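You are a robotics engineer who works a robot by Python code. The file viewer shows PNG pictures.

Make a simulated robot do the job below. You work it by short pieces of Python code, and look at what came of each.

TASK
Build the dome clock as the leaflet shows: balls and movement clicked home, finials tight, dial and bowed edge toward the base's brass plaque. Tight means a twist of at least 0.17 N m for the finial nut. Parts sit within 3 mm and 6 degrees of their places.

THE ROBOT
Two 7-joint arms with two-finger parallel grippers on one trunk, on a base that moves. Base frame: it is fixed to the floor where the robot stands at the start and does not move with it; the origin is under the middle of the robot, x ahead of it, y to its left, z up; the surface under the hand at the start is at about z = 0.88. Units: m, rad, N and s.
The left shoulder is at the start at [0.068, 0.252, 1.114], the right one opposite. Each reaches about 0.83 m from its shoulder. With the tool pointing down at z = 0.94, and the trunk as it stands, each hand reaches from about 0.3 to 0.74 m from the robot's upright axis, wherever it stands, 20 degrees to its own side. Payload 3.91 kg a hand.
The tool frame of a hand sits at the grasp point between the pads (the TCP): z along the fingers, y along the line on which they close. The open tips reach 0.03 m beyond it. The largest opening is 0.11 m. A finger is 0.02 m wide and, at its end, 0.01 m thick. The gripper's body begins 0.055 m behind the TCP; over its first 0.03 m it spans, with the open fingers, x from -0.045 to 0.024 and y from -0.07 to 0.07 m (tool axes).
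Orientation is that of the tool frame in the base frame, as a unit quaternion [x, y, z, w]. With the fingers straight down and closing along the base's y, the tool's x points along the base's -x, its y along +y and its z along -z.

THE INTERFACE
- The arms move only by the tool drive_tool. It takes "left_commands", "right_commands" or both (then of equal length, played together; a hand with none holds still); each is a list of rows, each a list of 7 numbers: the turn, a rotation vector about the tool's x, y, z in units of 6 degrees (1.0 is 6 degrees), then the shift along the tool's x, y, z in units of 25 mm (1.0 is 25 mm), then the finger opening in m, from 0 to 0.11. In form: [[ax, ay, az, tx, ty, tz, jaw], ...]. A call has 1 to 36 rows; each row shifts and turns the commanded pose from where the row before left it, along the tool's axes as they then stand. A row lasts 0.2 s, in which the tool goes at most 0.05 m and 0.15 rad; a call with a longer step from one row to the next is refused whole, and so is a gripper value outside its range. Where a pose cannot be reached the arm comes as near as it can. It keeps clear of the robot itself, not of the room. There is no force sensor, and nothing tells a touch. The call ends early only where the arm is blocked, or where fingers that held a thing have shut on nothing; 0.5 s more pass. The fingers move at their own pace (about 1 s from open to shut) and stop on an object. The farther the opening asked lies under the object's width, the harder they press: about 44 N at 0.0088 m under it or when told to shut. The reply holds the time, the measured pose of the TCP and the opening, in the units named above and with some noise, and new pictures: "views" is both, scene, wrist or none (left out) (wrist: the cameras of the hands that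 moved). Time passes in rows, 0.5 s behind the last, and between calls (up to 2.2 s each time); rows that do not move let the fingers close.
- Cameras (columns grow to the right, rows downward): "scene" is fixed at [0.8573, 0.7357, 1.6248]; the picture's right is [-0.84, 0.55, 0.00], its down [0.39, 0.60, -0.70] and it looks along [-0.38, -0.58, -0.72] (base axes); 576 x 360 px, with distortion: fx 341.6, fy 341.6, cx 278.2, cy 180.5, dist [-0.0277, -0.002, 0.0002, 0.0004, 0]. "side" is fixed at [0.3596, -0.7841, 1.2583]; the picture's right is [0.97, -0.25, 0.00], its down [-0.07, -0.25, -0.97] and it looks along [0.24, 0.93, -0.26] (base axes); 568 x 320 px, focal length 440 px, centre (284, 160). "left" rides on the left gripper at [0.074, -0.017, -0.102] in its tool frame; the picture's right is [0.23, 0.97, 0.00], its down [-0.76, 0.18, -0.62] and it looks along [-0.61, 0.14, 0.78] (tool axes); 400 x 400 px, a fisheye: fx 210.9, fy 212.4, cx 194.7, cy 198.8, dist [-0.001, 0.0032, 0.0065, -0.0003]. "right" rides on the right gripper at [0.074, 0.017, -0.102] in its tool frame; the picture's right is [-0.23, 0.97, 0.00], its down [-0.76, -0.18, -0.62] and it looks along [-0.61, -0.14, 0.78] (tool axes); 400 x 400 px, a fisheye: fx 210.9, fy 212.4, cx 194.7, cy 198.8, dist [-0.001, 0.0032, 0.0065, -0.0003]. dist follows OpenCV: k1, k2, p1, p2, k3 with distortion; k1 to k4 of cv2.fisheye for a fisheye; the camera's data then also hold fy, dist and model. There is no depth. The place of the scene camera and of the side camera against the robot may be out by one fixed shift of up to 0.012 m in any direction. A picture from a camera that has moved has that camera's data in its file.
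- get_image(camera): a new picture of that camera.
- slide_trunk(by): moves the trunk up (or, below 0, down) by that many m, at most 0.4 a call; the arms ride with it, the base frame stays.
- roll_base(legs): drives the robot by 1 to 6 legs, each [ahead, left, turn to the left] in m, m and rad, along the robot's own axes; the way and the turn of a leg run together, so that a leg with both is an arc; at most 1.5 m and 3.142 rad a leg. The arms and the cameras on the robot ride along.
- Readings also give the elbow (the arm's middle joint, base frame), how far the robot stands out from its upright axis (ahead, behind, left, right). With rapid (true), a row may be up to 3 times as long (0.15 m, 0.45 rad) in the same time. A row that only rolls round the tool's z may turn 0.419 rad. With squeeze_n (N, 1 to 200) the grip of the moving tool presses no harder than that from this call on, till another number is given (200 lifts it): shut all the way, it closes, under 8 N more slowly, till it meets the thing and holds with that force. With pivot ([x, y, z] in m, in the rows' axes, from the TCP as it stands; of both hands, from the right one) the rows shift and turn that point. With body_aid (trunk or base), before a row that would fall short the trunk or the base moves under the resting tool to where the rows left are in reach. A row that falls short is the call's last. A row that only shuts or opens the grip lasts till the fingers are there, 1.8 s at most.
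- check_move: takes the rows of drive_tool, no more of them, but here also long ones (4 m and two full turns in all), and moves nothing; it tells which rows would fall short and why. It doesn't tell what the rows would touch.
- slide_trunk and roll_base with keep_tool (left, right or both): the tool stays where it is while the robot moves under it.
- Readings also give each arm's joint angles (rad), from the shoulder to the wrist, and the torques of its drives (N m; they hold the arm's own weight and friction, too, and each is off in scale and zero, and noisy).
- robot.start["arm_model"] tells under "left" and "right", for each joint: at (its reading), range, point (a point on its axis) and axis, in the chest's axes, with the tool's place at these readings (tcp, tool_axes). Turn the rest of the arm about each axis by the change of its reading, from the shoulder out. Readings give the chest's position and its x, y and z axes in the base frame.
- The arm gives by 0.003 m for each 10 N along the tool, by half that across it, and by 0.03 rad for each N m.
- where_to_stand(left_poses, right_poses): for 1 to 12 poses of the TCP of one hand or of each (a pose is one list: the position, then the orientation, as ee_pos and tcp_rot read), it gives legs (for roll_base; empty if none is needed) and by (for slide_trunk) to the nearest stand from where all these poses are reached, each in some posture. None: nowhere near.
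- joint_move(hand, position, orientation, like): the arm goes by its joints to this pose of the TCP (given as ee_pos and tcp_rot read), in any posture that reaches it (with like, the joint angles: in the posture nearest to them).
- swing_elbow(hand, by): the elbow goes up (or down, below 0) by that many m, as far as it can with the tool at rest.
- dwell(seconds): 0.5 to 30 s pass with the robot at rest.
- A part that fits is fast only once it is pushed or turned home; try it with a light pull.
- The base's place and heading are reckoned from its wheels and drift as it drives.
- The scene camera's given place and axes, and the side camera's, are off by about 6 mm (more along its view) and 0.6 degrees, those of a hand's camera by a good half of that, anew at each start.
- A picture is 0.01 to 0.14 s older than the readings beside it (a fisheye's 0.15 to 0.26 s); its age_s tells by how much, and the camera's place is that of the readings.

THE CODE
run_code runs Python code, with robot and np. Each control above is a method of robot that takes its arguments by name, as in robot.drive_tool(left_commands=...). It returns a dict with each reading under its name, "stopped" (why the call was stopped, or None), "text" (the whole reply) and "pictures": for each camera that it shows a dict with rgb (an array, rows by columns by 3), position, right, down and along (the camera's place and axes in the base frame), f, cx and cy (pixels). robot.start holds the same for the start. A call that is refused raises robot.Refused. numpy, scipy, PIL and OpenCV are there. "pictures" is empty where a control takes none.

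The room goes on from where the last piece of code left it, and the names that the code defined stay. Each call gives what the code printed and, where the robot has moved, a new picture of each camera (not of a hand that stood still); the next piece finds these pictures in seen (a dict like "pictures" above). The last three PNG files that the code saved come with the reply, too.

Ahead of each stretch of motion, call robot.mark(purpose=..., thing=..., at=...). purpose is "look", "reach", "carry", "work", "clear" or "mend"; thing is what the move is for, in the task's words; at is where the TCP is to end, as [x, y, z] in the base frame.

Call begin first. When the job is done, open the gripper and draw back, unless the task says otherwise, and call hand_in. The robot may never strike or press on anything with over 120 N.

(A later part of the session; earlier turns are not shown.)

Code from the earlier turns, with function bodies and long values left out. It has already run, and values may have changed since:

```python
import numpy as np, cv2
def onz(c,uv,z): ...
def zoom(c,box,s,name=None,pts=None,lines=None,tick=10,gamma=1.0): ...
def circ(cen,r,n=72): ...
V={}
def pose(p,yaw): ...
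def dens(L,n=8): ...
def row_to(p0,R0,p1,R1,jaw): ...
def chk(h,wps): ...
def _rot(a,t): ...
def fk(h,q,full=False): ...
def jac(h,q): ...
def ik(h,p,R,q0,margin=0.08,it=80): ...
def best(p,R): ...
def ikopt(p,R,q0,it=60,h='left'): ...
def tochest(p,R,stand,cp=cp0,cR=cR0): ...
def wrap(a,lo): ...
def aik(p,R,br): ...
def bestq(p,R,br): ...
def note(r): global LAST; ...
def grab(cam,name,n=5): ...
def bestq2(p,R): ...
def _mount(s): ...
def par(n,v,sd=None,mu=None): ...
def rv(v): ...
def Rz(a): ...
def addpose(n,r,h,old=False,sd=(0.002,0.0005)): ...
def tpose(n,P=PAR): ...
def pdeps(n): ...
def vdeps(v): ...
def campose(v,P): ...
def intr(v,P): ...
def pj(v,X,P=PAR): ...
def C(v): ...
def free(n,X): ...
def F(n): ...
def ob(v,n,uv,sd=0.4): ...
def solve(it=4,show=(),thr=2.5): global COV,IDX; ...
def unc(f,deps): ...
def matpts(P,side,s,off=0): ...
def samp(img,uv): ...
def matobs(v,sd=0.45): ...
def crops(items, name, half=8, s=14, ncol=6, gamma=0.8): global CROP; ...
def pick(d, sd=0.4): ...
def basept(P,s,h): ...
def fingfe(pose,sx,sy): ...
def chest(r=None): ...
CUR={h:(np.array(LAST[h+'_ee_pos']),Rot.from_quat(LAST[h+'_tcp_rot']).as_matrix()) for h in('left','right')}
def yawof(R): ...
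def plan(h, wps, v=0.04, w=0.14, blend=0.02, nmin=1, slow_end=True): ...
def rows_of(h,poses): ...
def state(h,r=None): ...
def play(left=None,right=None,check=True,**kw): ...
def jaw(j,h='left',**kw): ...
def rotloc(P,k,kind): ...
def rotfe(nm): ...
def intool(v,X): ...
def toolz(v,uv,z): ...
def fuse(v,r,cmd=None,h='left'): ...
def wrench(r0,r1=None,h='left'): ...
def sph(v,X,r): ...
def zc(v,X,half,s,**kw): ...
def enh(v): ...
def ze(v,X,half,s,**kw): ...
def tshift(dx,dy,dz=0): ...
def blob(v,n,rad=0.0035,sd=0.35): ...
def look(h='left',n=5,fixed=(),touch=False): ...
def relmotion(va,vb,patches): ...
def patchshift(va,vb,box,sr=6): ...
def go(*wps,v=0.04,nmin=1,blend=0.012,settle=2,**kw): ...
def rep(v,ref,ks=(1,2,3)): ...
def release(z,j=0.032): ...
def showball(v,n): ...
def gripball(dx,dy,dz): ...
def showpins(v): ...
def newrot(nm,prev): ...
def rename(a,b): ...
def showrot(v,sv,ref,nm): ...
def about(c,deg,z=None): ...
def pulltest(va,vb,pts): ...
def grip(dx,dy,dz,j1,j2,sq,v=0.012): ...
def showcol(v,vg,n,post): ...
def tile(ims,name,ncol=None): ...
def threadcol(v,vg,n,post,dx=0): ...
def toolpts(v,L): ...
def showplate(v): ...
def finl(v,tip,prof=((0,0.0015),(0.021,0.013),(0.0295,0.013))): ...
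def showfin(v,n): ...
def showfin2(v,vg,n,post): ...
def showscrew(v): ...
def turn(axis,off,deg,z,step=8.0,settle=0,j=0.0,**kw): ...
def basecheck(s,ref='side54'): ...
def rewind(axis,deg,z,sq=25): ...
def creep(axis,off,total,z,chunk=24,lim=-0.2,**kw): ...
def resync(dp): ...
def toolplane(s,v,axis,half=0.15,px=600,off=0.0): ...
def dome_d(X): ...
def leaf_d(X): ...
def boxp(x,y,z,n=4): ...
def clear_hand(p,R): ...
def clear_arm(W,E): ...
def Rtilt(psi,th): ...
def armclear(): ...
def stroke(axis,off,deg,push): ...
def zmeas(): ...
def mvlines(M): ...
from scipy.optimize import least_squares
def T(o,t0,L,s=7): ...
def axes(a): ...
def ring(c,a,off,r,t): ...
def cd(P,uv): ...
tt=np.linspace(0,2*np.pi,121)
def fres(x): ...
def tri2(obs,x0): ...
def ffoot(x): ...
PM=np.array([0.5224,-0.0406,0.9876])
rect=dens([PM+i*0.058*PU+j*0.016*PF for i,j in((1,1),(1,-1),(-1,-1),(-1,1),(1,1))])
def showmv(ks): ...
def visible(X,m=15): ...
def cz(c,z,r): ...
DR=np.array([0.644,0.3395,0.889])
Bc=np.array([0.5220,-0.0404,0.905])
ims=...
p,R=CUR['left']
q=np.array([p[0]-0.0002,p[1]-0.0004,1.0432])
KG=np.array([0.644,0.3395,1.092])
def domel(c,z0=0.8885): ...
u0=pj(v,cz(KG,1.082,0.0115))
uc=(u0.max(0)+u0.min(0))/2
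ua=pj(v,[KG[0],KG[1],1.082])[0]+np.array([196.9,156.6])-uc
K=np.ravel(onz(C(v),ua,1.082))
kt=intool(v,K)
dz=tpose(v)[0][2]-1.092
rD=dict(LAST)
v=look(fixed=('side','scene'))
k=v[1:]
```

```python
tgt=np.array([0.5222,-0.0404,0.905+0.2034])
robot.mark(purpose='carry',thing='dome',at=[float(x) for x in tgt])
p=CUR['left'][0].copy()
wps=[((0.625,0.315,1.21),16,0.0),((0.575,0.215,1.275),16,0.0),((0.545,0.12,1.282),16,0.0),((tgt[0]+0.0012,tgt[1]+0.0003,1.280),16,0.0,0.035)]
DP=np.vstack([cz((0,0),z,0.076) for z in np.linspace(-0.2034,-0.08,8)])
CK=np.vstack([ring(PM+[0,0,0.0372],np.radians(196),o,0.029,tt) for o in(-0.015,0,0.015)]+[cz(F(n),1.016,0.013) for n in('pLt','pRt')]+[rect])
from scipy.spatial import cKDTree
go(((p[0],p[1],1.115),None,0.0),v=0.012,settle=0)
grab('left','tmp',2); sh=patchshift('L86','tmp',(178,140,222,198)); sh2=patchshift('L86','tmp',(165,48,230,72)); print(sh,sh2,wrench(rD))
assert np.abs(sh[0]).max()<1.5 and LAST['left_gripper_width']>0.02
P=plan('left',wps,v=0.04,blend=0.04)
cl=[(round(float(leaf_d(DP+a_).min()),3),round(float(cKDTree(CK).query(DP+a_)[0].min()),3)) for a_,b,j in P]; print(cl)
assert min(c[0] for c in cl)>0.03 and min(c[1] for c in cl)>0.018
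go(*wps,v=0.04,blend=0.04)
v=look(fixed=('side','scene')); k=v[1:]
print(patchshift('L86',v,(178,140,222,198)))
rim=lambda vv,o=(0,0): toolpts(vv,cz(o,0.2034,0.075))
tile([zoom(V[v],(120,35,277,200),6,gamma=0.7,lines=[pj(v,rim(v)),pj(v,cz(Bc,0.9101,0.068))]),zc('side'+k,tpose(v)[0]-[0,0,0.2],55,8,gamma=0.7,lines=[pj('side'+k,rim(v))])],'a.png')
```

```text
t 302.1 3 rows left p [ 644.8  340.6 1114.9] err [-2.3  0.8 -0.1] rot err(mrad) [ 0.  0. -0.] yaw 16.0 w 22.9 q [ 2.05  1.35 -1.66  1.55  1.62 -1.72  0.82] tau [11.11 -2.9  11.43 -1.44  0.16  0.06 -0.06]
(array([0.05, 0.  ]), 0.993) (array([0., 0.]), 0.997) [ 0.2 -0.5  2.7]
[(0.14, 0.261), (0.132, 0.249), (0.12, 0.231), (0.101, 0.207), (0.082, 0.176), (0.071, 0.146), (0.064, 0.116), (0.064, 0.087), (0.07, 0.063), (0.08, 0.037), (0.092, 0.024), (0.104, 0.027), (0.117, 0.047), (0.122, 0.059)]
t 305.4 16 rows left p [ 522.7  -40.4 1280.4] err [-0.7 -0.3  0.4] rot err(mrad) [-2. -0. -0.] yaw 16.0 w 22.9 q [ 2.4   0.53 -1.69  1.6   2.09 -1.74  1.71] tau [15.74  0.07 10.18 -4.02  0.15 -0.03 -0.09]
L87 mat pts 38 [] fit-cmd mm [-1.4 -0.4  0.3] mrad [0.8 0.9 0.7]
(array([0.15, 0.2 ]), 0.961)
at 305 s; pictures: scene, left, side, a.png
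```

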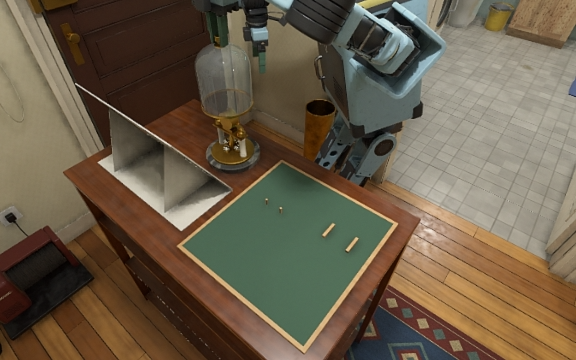

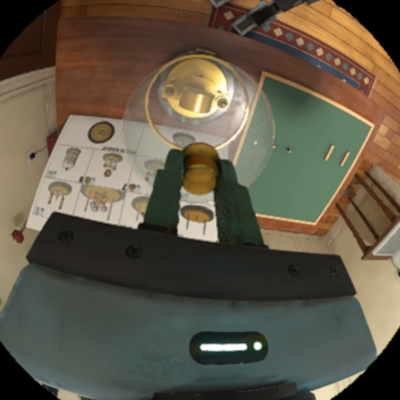

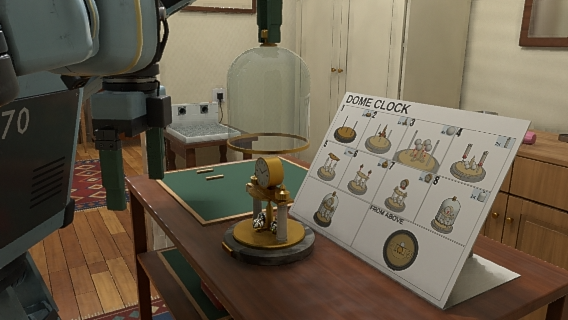

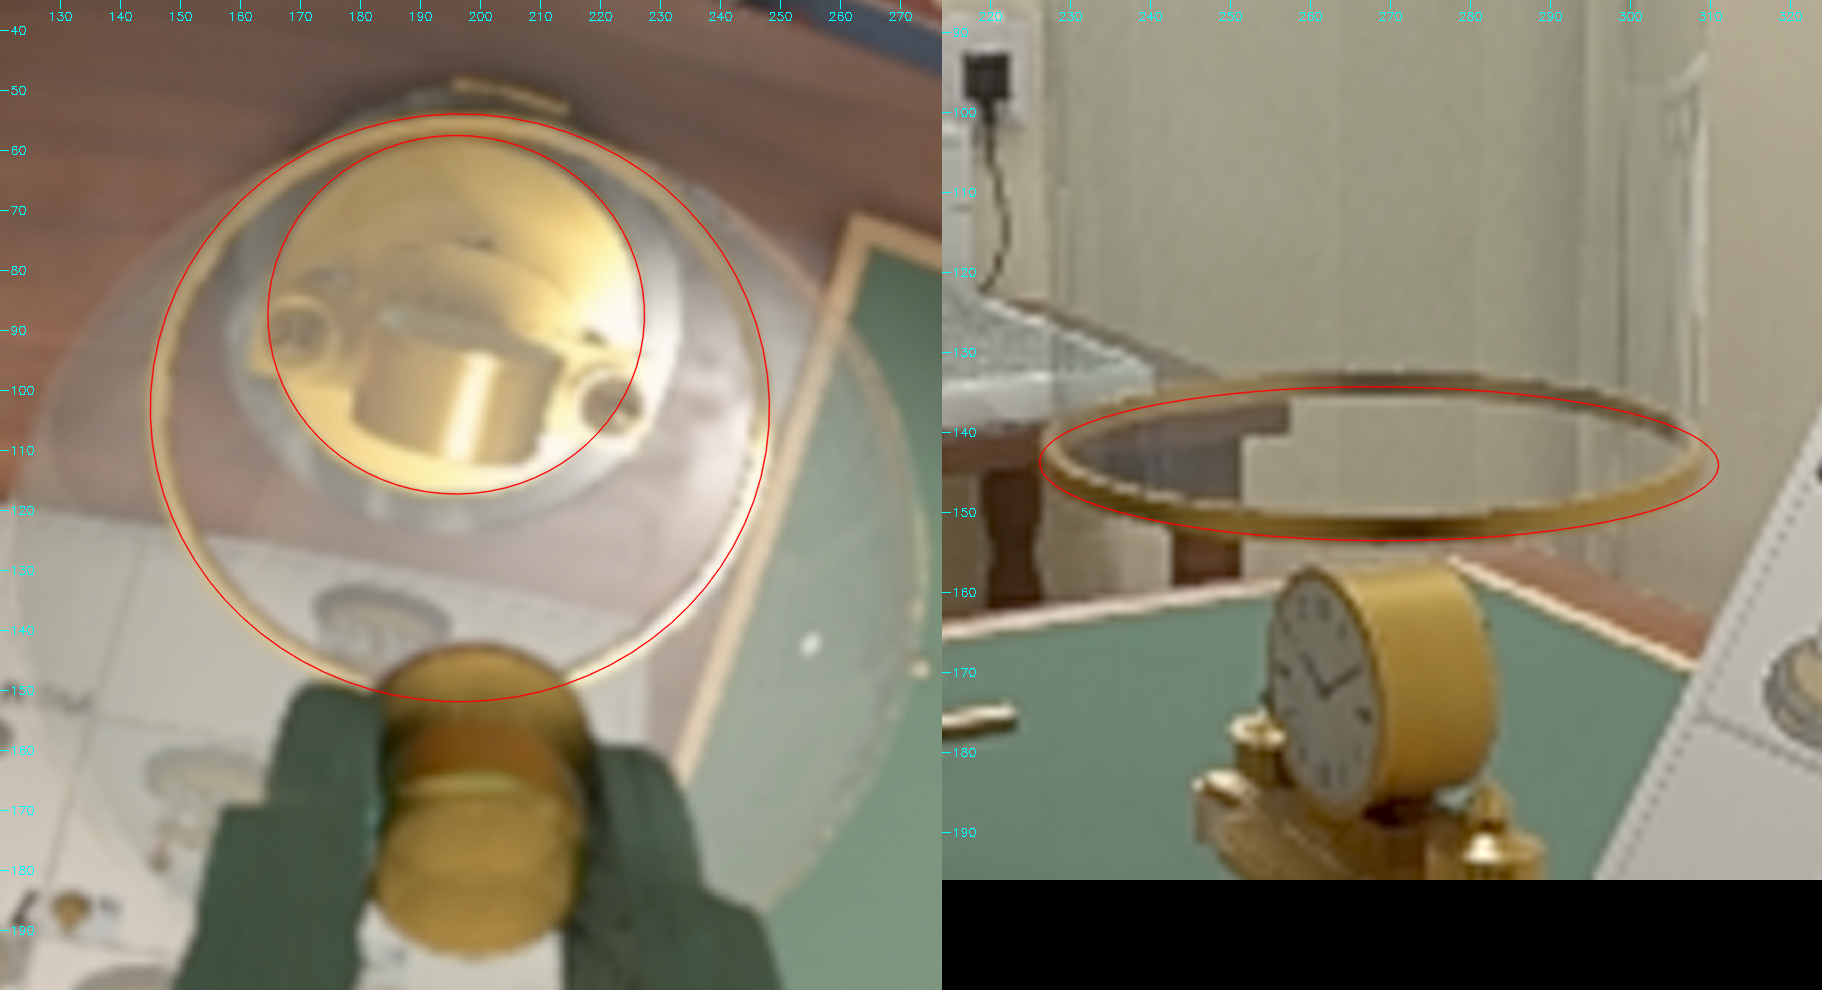

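```python
q=CUR['left'][0]+[0.0009,0,0]; q[2]=1.1185
go((q,None,0.0),v=0.022,settle=1)
rH=dict(LAST)
v=look(fixed=('side','scene')); k=v[1:]; grab('side','side'+k,8)
print(toolpts(v,[[0,0,0.2034]]))
tile([zoom(V[v],(130,38,265,165),7,gamma=0.7,lines=[pj(v,rim(v)),pj(v,cz(Bc,0.9101,0.068))])[:,:940],zoom(V[v],(130,38,265,165),7,gamma=0.9)[:,:940]],'a.png')
tile([zoom(V['side'+k],(215,200,325,270),8,gamma=0.7),zoom(V['scene'+k],(198,122,268,180),12,gamma=0.7)],'b.png')
```

```text
t 307.6 10 rows left p [ 523.4  -40.1 1117.9] err [-0.9  0.  -0.6] rot err(mrad) [ 0. -2. -0.] yaw 16.0 w 22.9 q [ 2.18  0.6  -1.83  1.83  1.86 -1.45  1.81] tau [16.17 -0.66 11.23 -3.06  0.26 -0.01 -0.09]
L88 mat pts 25 [] fit-cmd mm [-0.8  0.4 -0.2] mrad [ 1.3 -0.2 -0.4]
[[ 0.5235 -0.0394  0.9149]]
at 308 s; pictures: scene, left, side, a.png, b.png
```

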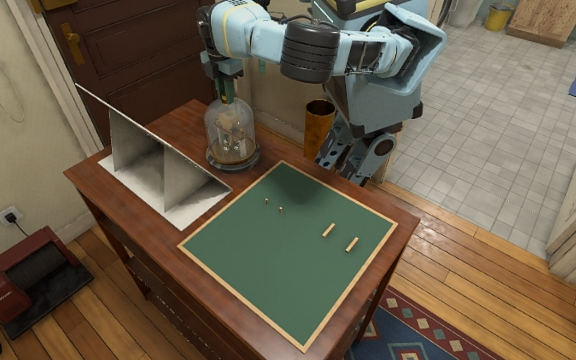

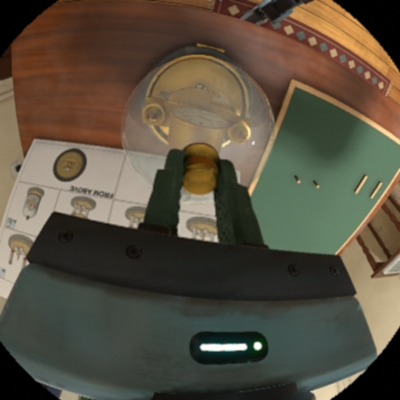

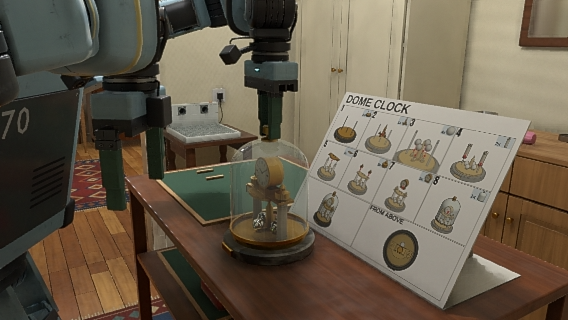

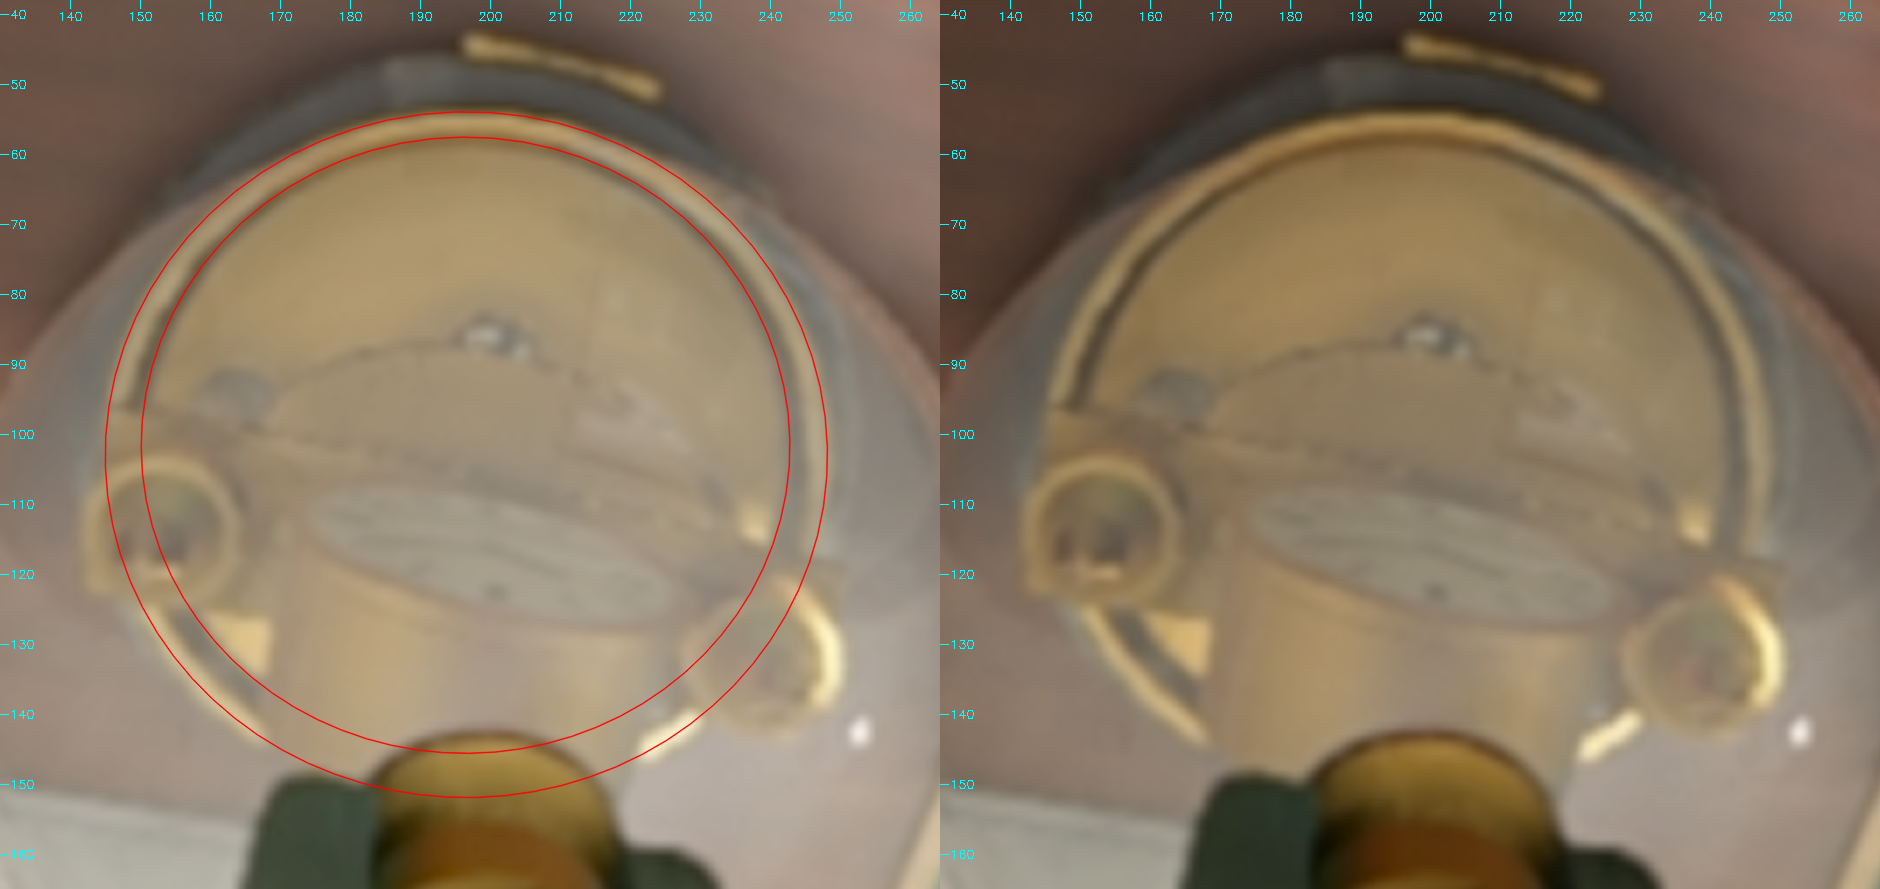

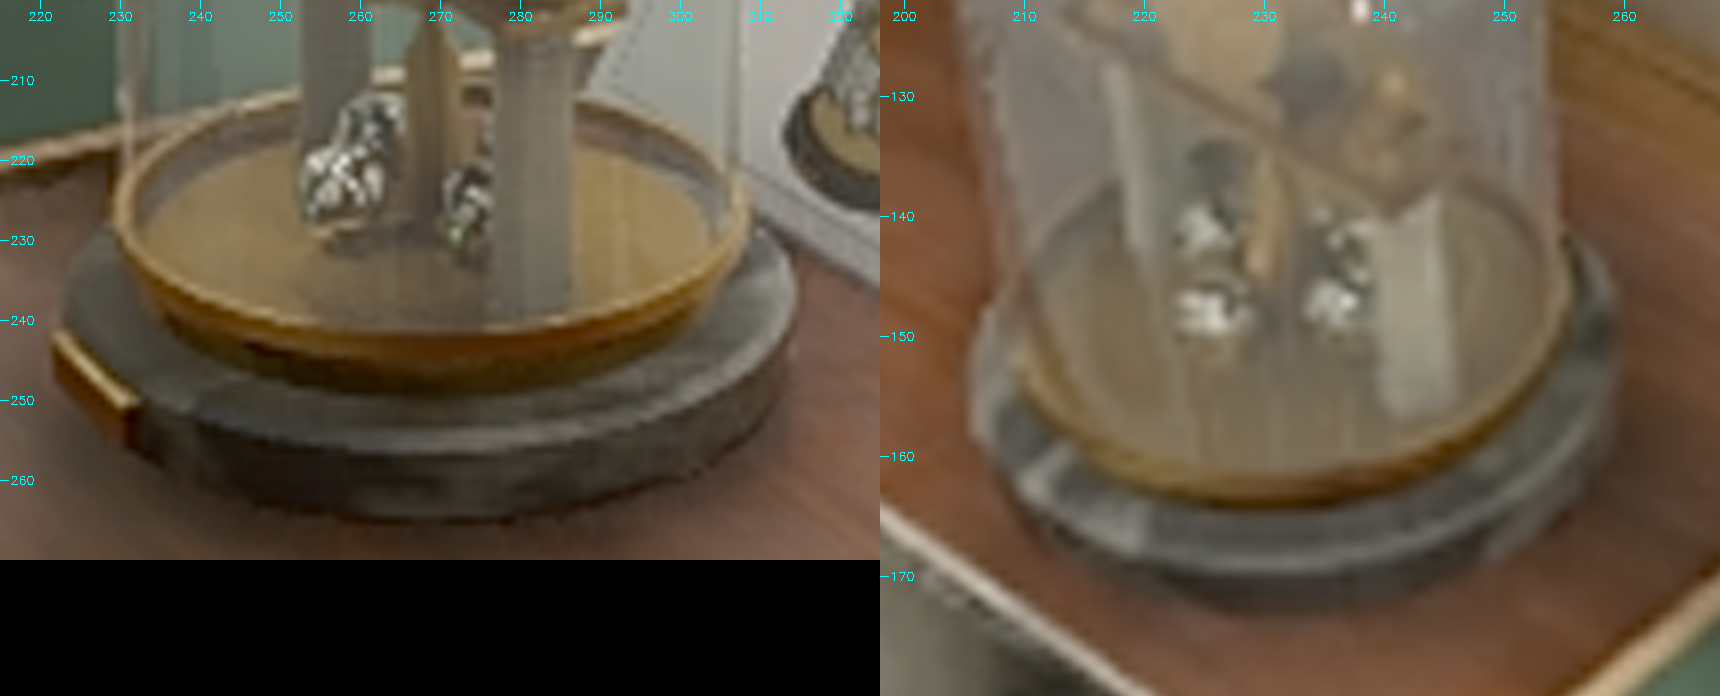

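```python
from scipy.ndimage import map_coordinates, gaussian_filter1d
def radial(vv,z,ang,r0_,r1_,sign,c=Bc):
    im=V[vv]['rgb'].astype(float); ch=im[...,0]*1.0+im[...,1]*0.3-im[...,2]*0.8
    rs=np.arange(r0_,r1_,0.0001); out=[]
    for t_ in np.radians(ang):
        pr_=0
        for dt in(-0.03,-0.015,0,0.015,0.03):
            u=pj(vv,np.c_[c[0]+rs*np.cos(t_+dt),c[1]+rs*np.sin(t_+dt),z+0*rs]); pr_=pr_+map_coordinates(ch,[u[:,1]-PO,u[:,0]-PO],order=3)
        g=sign*np.gradient(gaussian_filter1d(pr_,3)); out.append(rs[np.argmax(g)])
    return np.array(out)
PO=0.0
ang=np.r_[np.arange(122,275,10),318,325]
def cfit(ang,r):
    A=np.c_[np.cos(np.radians(ang)),np.sin(np.radians(ang)),np.ones(len(ang))]; s=least_squares(lambda x:(A@x-r)*1e3,[0,0,0.07],loss='soft_l1',f_scale=0.3); return (s.x*1e3).round(2),s.fun.round(1)
rd=radial('L88',0.909,ang,0.064,0.0705,-1); print('disc',*cfit(ang,rd))
ri=radial('L88',0.918,ang,0.067,0.0735,1); print('rim inner',*cfit(ang,ri))
ro=radial('L88',0.918,np.r_[ang,55],0.072,0.079,-1); print('rim outer',*cfit(np.r_[ang,55],ro))
for vv,z,sg in(('side79',0.908,-1),('side88',0.917,-1)):
    r_=radial(vv,z,np.array([-12.3,167.7]),0.064 if vv=='side79' else 0.071,0.079,sg); print(vv,r_,(r_[0]-r_[1])/2*1e3)
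```

```text
disc [ 1.22  0.77 67.27] [ 0.2  0.1 -0.1 -0.2 -0.4  0.1  0.1 -0.1  0.1  0.2 -0.1  0.  -0.1 -0.  -0.1  0.   3.7 -1. ]
rim inner [ 0.76  0.75 70.06] [-0.   0.2 -0.3 -0.1 -0.   0.2  0.3 -0.  -0.1 -0.3 -0.1  0.1  0.   0.1  0.2 -0.3  3.1 -1.1]
rim outer [ 1.39  1.24 74.91] [ 0.1  0.1  0.2  0.4  0.1 -3.4 -0.3 -0.  -0.   0.2  0.  -0.2 -0.5  0.1  0.2  0.   2.4 -0.2 -1.1]
side79 [0.067  0.0667] 0.1500000000000043
side88 [0.0747 0.0735] 0.6000000000000172
at 308 s; pictures: none, as the robot has not moved
```

```python
q=CUR['left'][0]+[-0.0002,-0.0002,0]; q[2]=1.1075
go((q,None,0.0),v=0.004,settle=1)
print('F',wrench(rH))
v=look(fixed=('side','scene'),touch=True); k=v[1:]; grab('side','side'+k,8)
print(toolpts(v,[[0,0,0.2034]]),'knob in side',patchshift('side88','side'+k,(255,100,285,142),sr=9))
print('disc',*cfit(ang[:-2],radial(v,0.909,ang[:-2],0.064,0.070,-1)))
print('rim inner',*cfit(ang[:-2],radial(v,0.909,ang[:-2],0.067,0.0735,1)))
tile([zoom(V['side'+k],(215,200,325,270),8,gamma=0.7),zoom(V['scene'+k],(198,122,268,180),12,gamma=0.7)],'b.png')
```

```text
t 308.8 5 rows left p [ 522.5  -40.1 1106. ] err [-1.6  0.2 -1.5] rot err(mrad) [ 0.  0. -2.] yaw 15.9 w 22.9 q [ 2.17  0.6  -1.84  1.84  1.84 -1.44  1.82] tau [16.13  0.19 10.95 -2.78  0.09  0.12 -0.06]
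F [ 0.8 -0.5 -1. ]
L89 mat pts 25 [] fit-cmd mm [-1.6  0.3 -1.3] mrad [ 0.2  0.2 -1.6]
[[ 0.5224 -0.04    0.9028]] knob in side (array([-0.2,  6. ]), 0.943)
disc [ 0.67  0.42 67.15] [-0.1  0.3  0.1 -0.  -0.4  0.1 -0.  -0.6  0.2  0.5 -0.  -0.1 -0.   0.   0.  -0.1]
rim inner [-0.38  0.22 69.96] [-0.   0.1 -0.1  0.  -0.1  0.3  0.2 -0.  -0.2 -0.3 -0.2  0.1  0.2  0.1  0.2 -0.3]
at 309 s; pictures: scene, left, side, b.png
```

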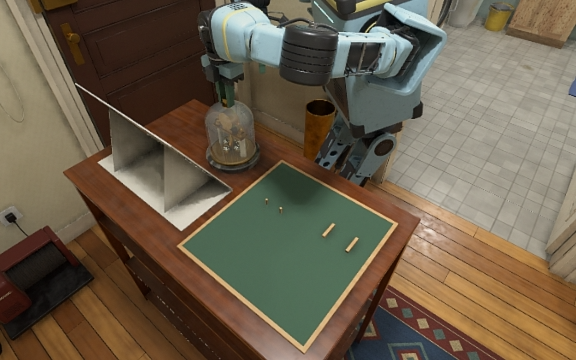

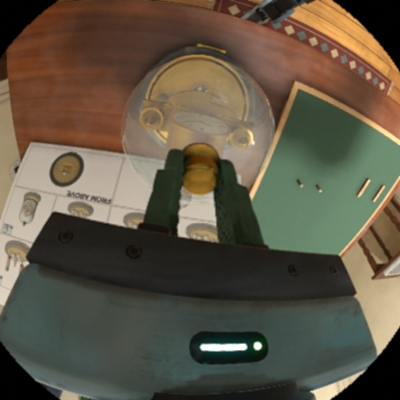

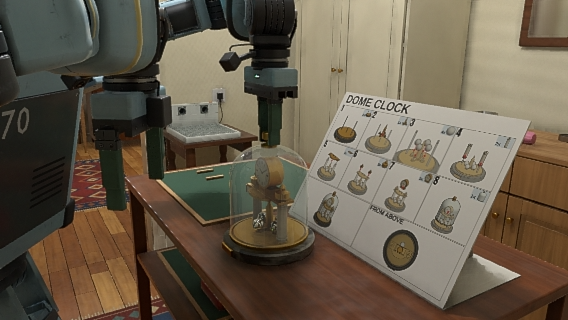

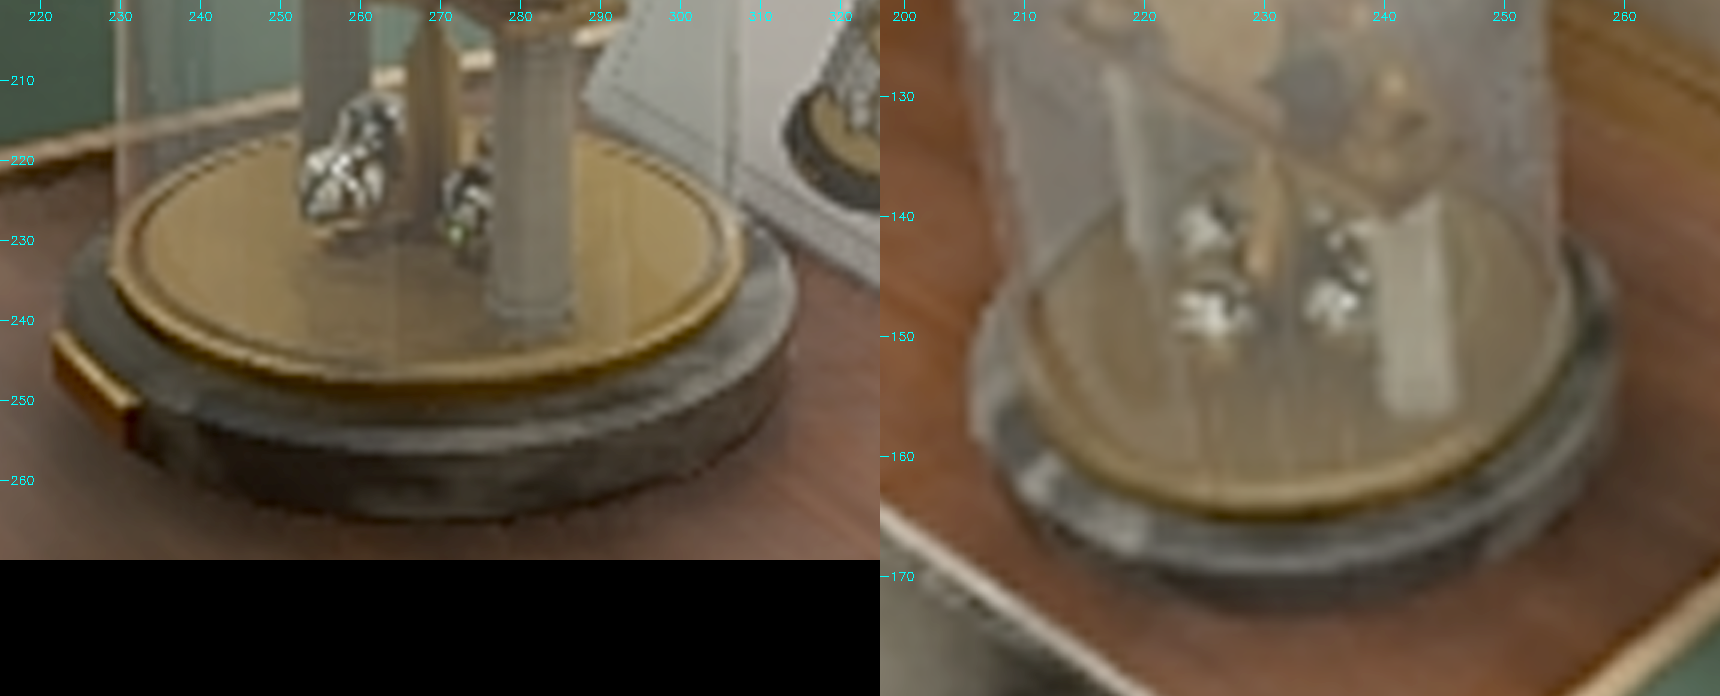

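```python
q=CUR['left'][0]+[0.0006,0.0,-0.0022]
go((q,None,0.0),v=0.004,settle=1)
print('F',wrench(rH))
v=look(fixed=('side','scene'),touch=True); k=v[1:]; grab('side','side'+k,8)
print(toolpts(v,[[0,0,0.2034]]),'knob in side',patchshift('side89','side'+k,(255,106,285,148)))
print('disc',*cfit(ang[:-2],radial(v,0.909,ang[:-2],0.064,0.070,-1)))
print('rim inner',*cfit(ang[:-2],radial(v,0.908,ang[:-2],0.067,0.0735,1)))
tile([zoom(V['side'+k],(215,200,325,270),8,gamma=0.7),zoom(V['scene'+k],(198,122,268,180),12,gamma=0.7)],'b.png')
```

```text
t 309.3 2 rows left p [ 523.   -39.9 1105.5] err [-1.7  0.4  0.2] rot err(mrad) [ 0.  0. -2.] yaw 15.9 w 22.9 q [ 2.16  0.6  -1.84  1.84  1.84 -1.44  1.81] tau [14.59 -0.69  9.64 -2.33  0.37  0.08 -0.03]
F [-0.6 -0.4 -4.8]
L90 mat pts 24 [] fit-cmd mm [-1.6  0.3  0.2] mrad [ 0.2  0.9 -1.3]
[[ 0.523  -0.04    0.9021]] knob in side (array([0.1 , 0.35]), 0.982)
disc [ 0.54  0.2  66.95] [-0.2  0.2 -0.1 -0.  -0.1  0.2  0.1 -0.2  0.3 -0.  -0.2  0.1 -0.2 -0.   0.1  0.1]
rim inner [ 0.11  0.22 70.05] [-0.   0.1 -0.2 -0.  -0.1  0.3  0.3  0.1 -0.1 -0.4 -0.2 -0.   0.1  0.2  0.2 -0.3]
at 309 s; pictures: scene, side, b.png
```

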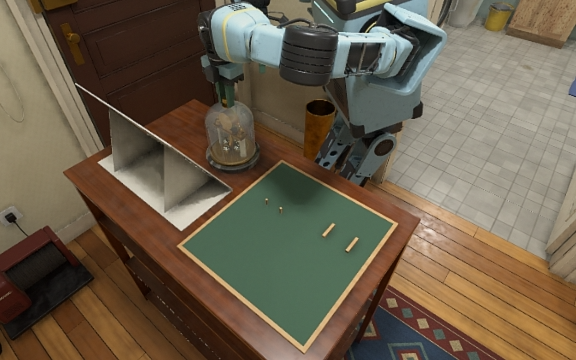

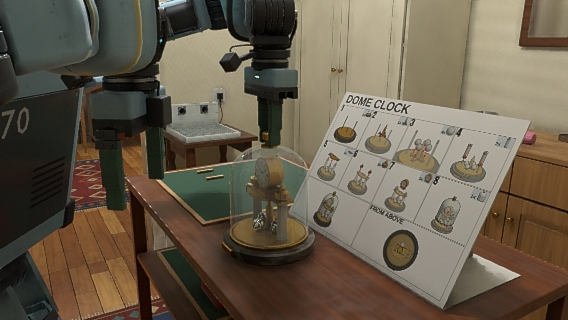

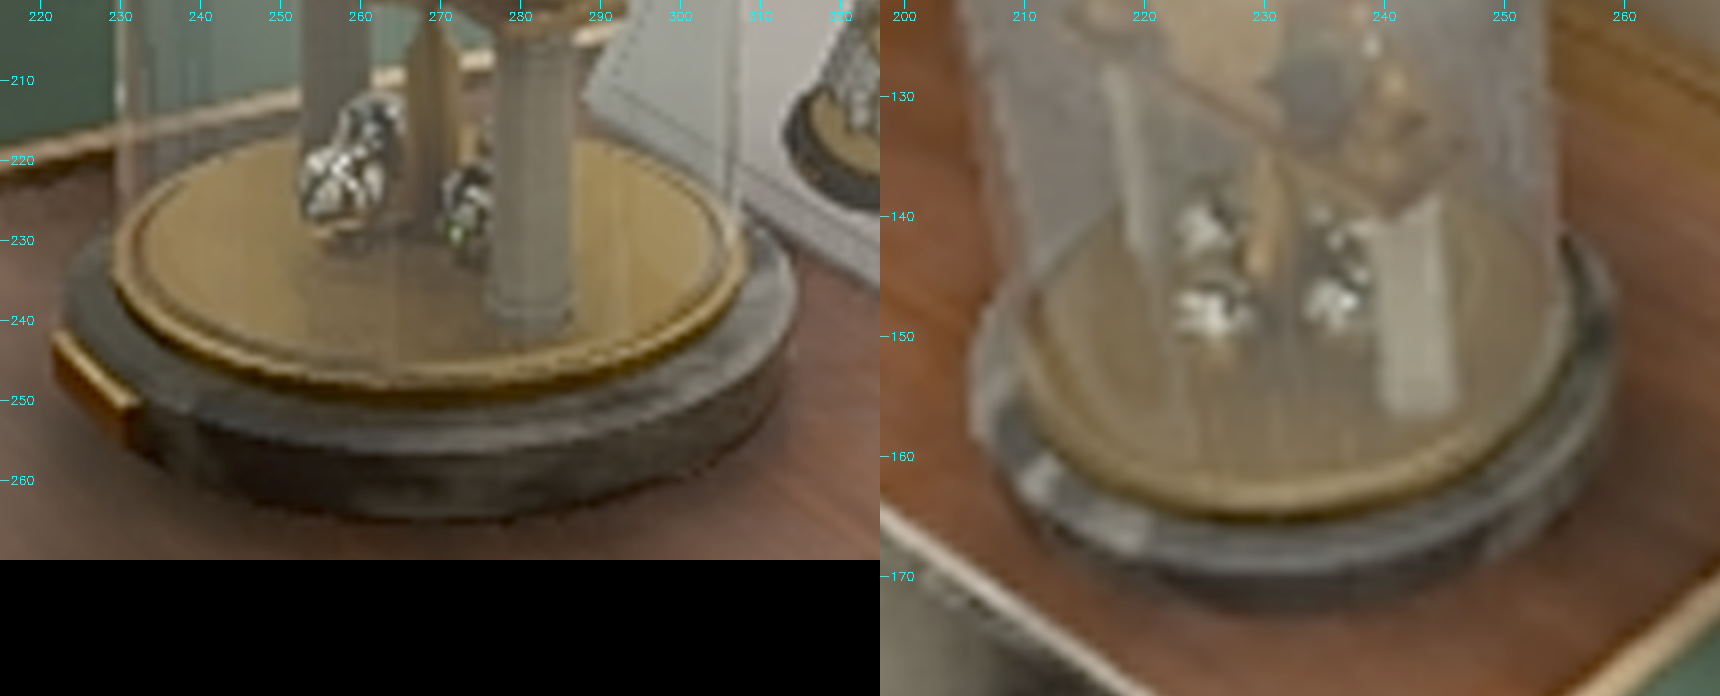

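```python
p,R=CUR['left']; end=np.array([0.49,0.16,1.19])
robot.mark(purpose='clear',thing='dome',at=[float(x) for x in end])
P=plan('left',[((p[0],p[1],1.168),None,0.05,0.025),(end,None,0.05)],v=0.04,blend=0.015)
P=[(p,R,0.045)]+[(a_,b,0.045 if i<2 else 0.08) for i,(a_,b,j) in enumerate(P)]
print([a_.round(3) for a_,b,j in P[:6]])
play(left=P+[P[-1]])
v=look(fixed=('side','scene')); k=v[1:]; grab('side','side'+k,8); grab('scene','scene'+k,8)
print('rim',patchshift('side90','side'+k,(228,232,310,253)),'plaque',patchshift('side0','side'+k,(218,238,238,260)))
try: print(basecheck('side'+k))
except Exception as e: print(e)
tile([zoom(V['side'+k],(210,120,330,275),7,gamma=0.7),zoom(V['scene'+k],(190,80,272,180),11,gamma=0.7)],'a.png')
tile([zoom(V['side'+k],(370,180,490,280),8,gamma=0.9),zoom(V['L80'],(20,155,85,220),12,gamma=0.8)],'b.png')
```

```text
[array([ 0.525, -0.04 ,  1.105]), array([ 0.525, -0.04 ,  1.118]), array([ 0.525, -0.04 ,  1.142]), array([ 0.524, -0.038,  1.165]), array([ 0.519, -0.006,  1.172]), array([0.512, 0.031, 1.176])]
t 312.1 11 rows left p [ 487.9  160.9 1187.4] err [-2.1  0.9 -2.6] rot err(mrad) [-4. -3. -2.] yaw 15.9 w 79.7 q [ 2.42  1.21 -1.78  2.17  1.95 -1.74  1.6 ] tau [ 8.6  -4.11  8.42 -3.22  0.18 -0.07  0.01]
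L91 mat pts 69 [] fit-cmd mm [-1.6  0.2 -1.5] mrad [-2.9 -1.7 -0.1]
rim (array([0.05, 0.  ]), 0.962) plaque (array([-0.05, -0.05]), 0.75)
base in side view: plaque [-0.05 -0.05] marble [-0.15  0.5 ] right rim [ 0.   -0.05]
None
at 312 s; pictures: scene, left, side, a.png, b.png
```

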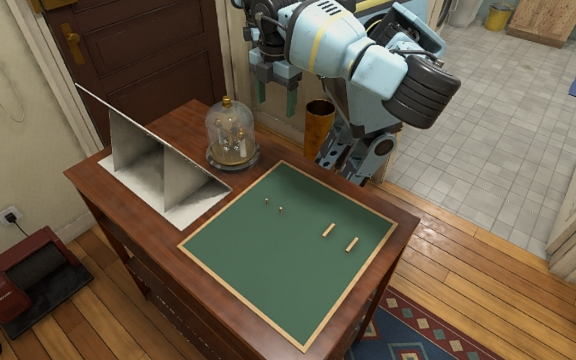

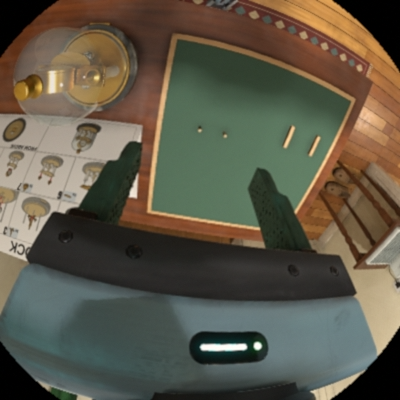

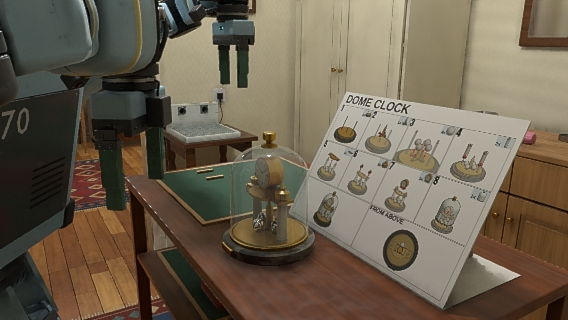

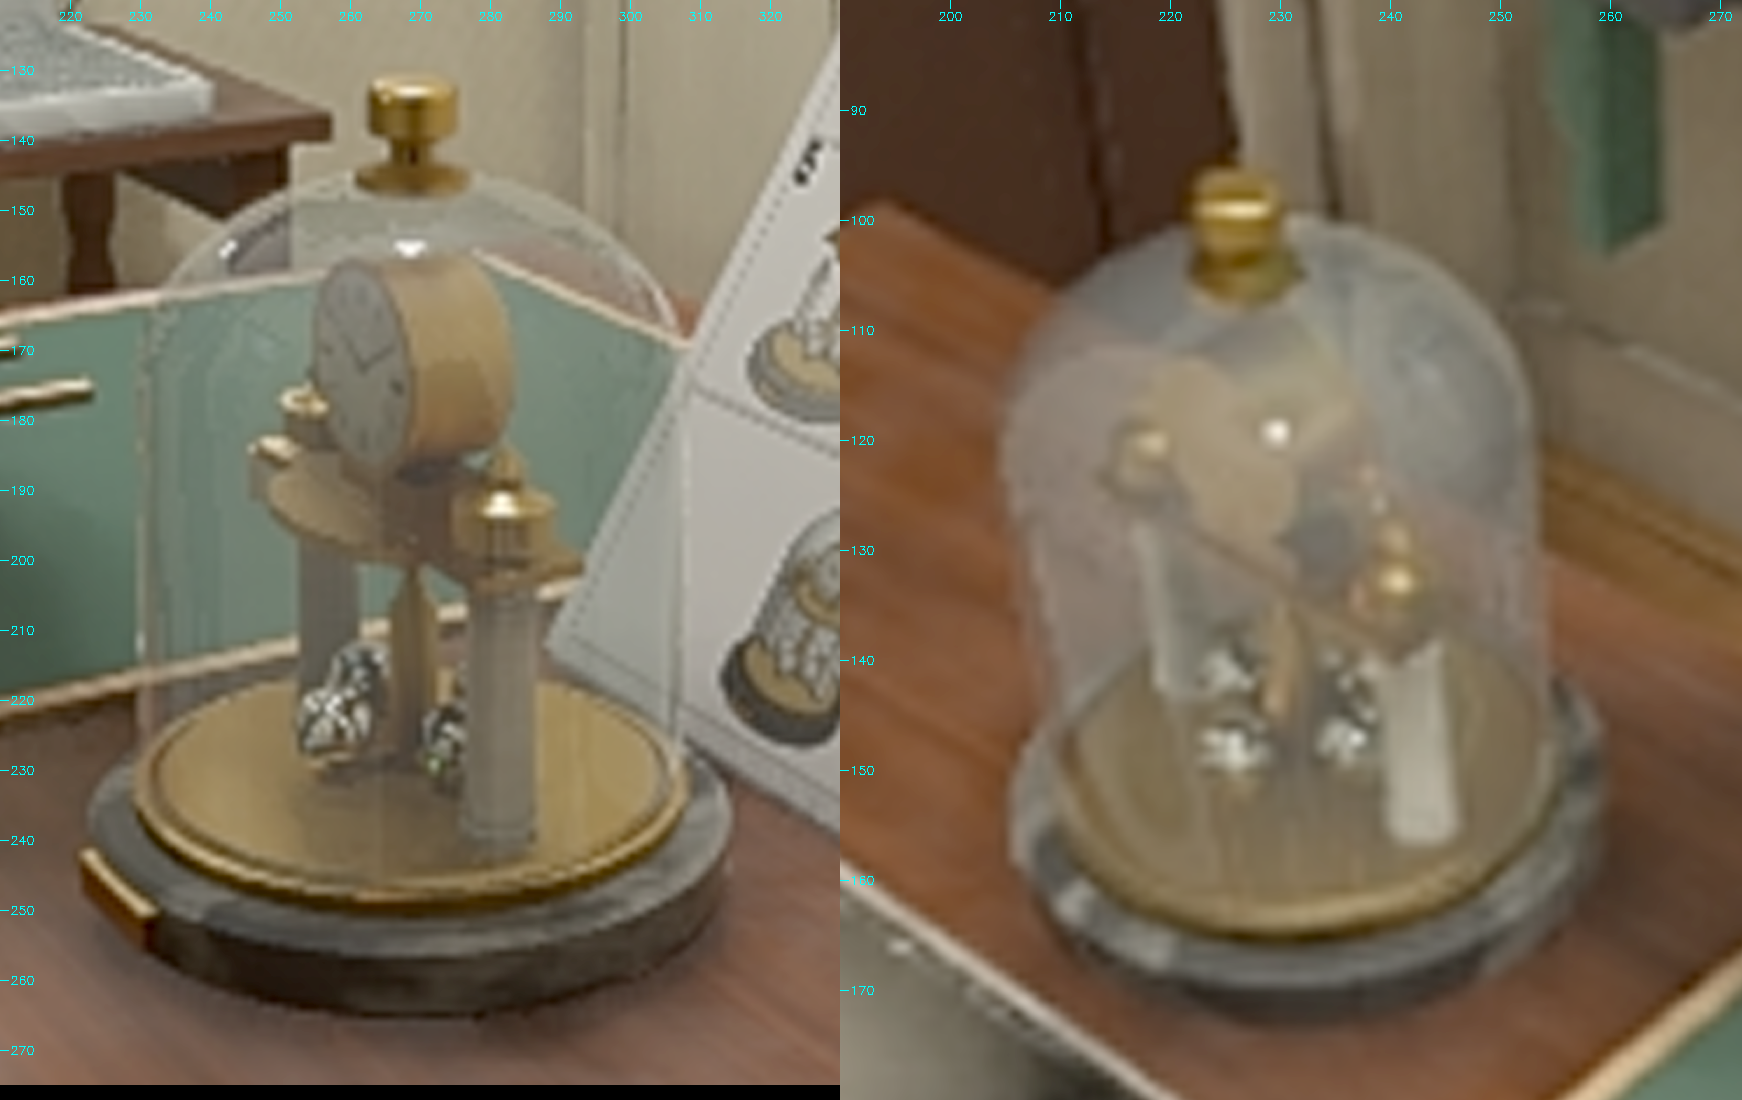

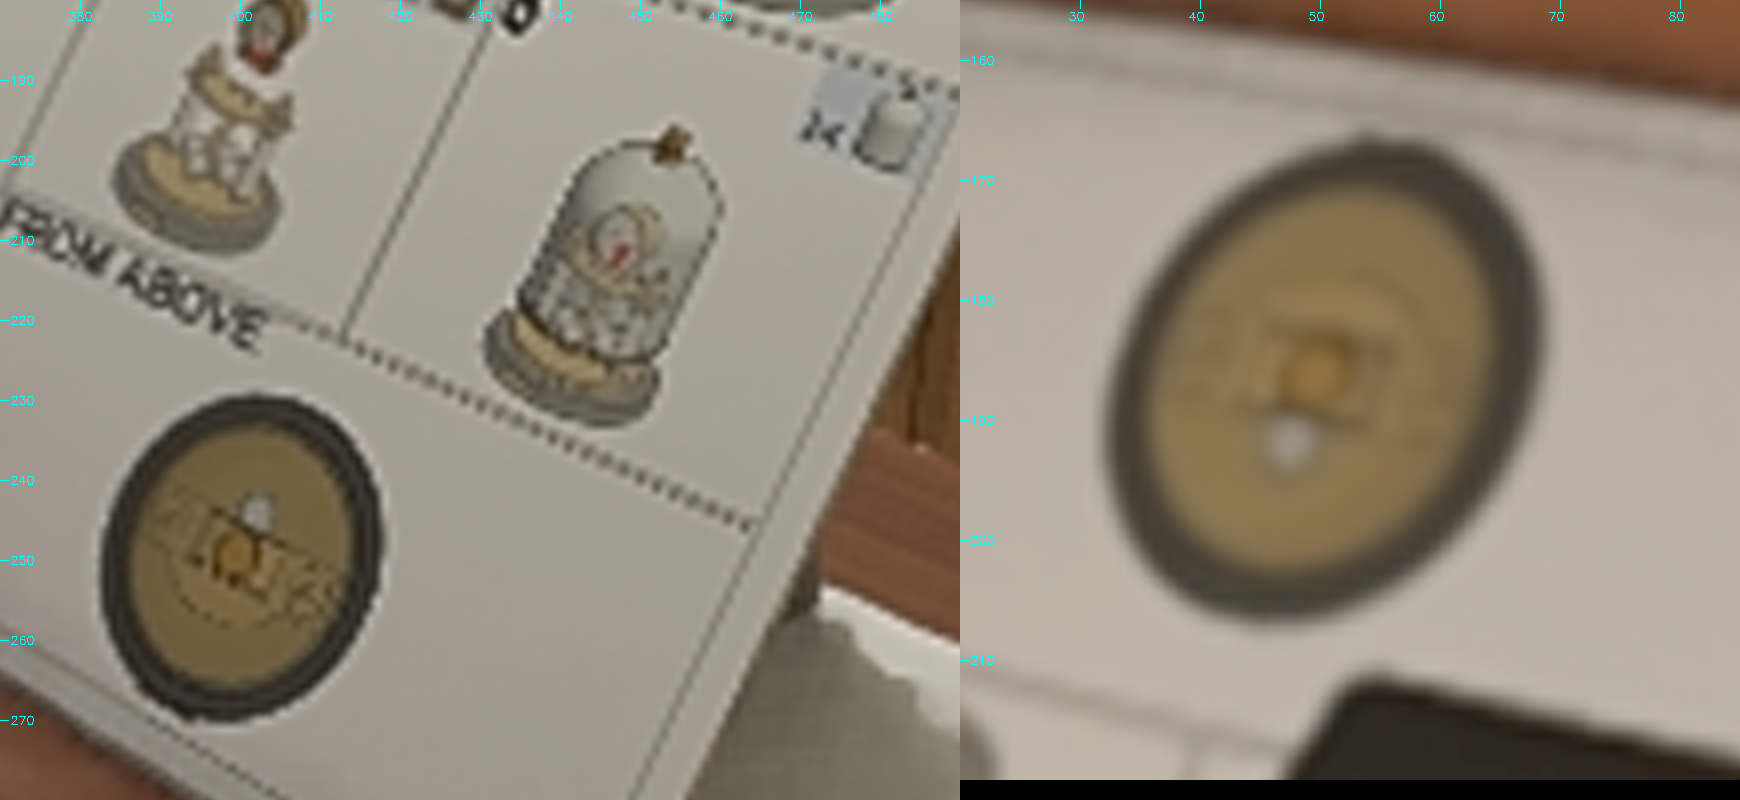

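```python
for n,a_,box in(('leaflet','side0',(340,92,420,125)),('strips','scene44',(315,218,362,256)),('tray corner','scene0',(285,325,325,354)),('balls','side54',(251,210,278,235)),('dial','side85',(255,157,284,190))):
    print(n,patchshift(a_,('side' if a_.startswith('side') else 'scene')+'91',box))
tile([V['scene0']['rgb'].astype(np.uint8),V['scene91']['rgb'].astype(np.uint8),V['side0']['rgb'].astype(np.uint8),V['side91']['rgb'].astype(np.uint8)],'a.png',2)
```

```text
leaflet (array([0., 0.]), 0.999)
strips (array([0., 0.]), 0.91)
tray corner (array([0., 0.]), 0.935)
balls (array([ 0.  , -0.05]), 0.927)
dial (array([0.1, 0.1]), 0.863)
at 312 s; pictures: a.png
```

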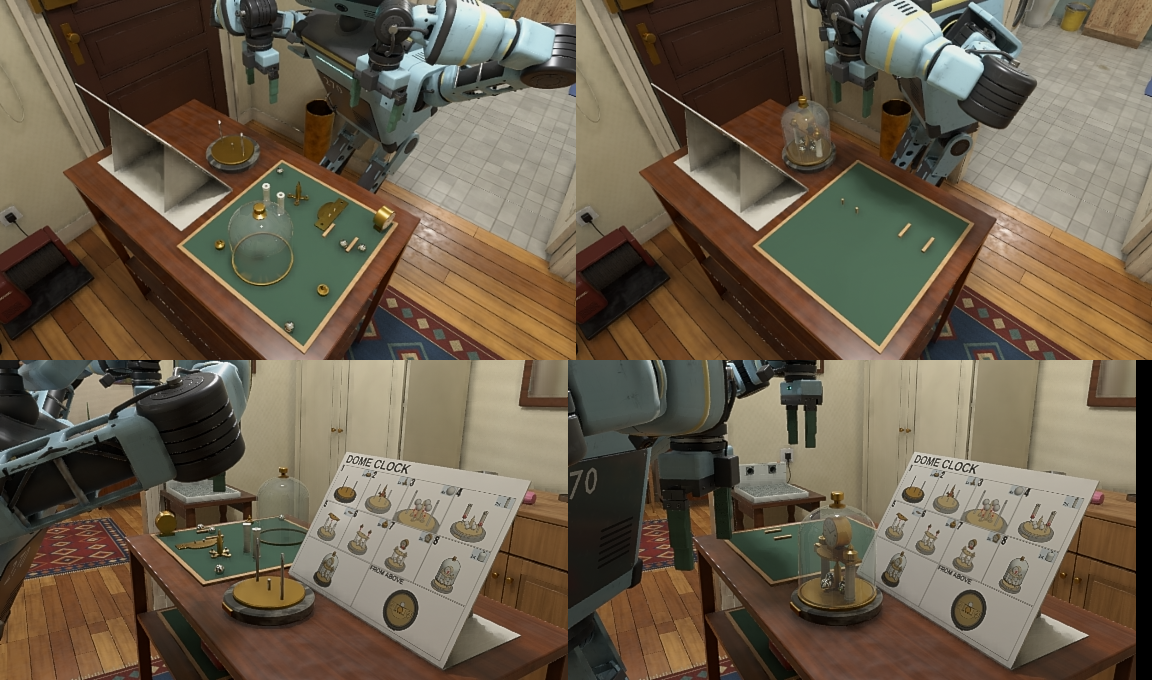

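Request:
hand_in()

```text
Handed in.
```

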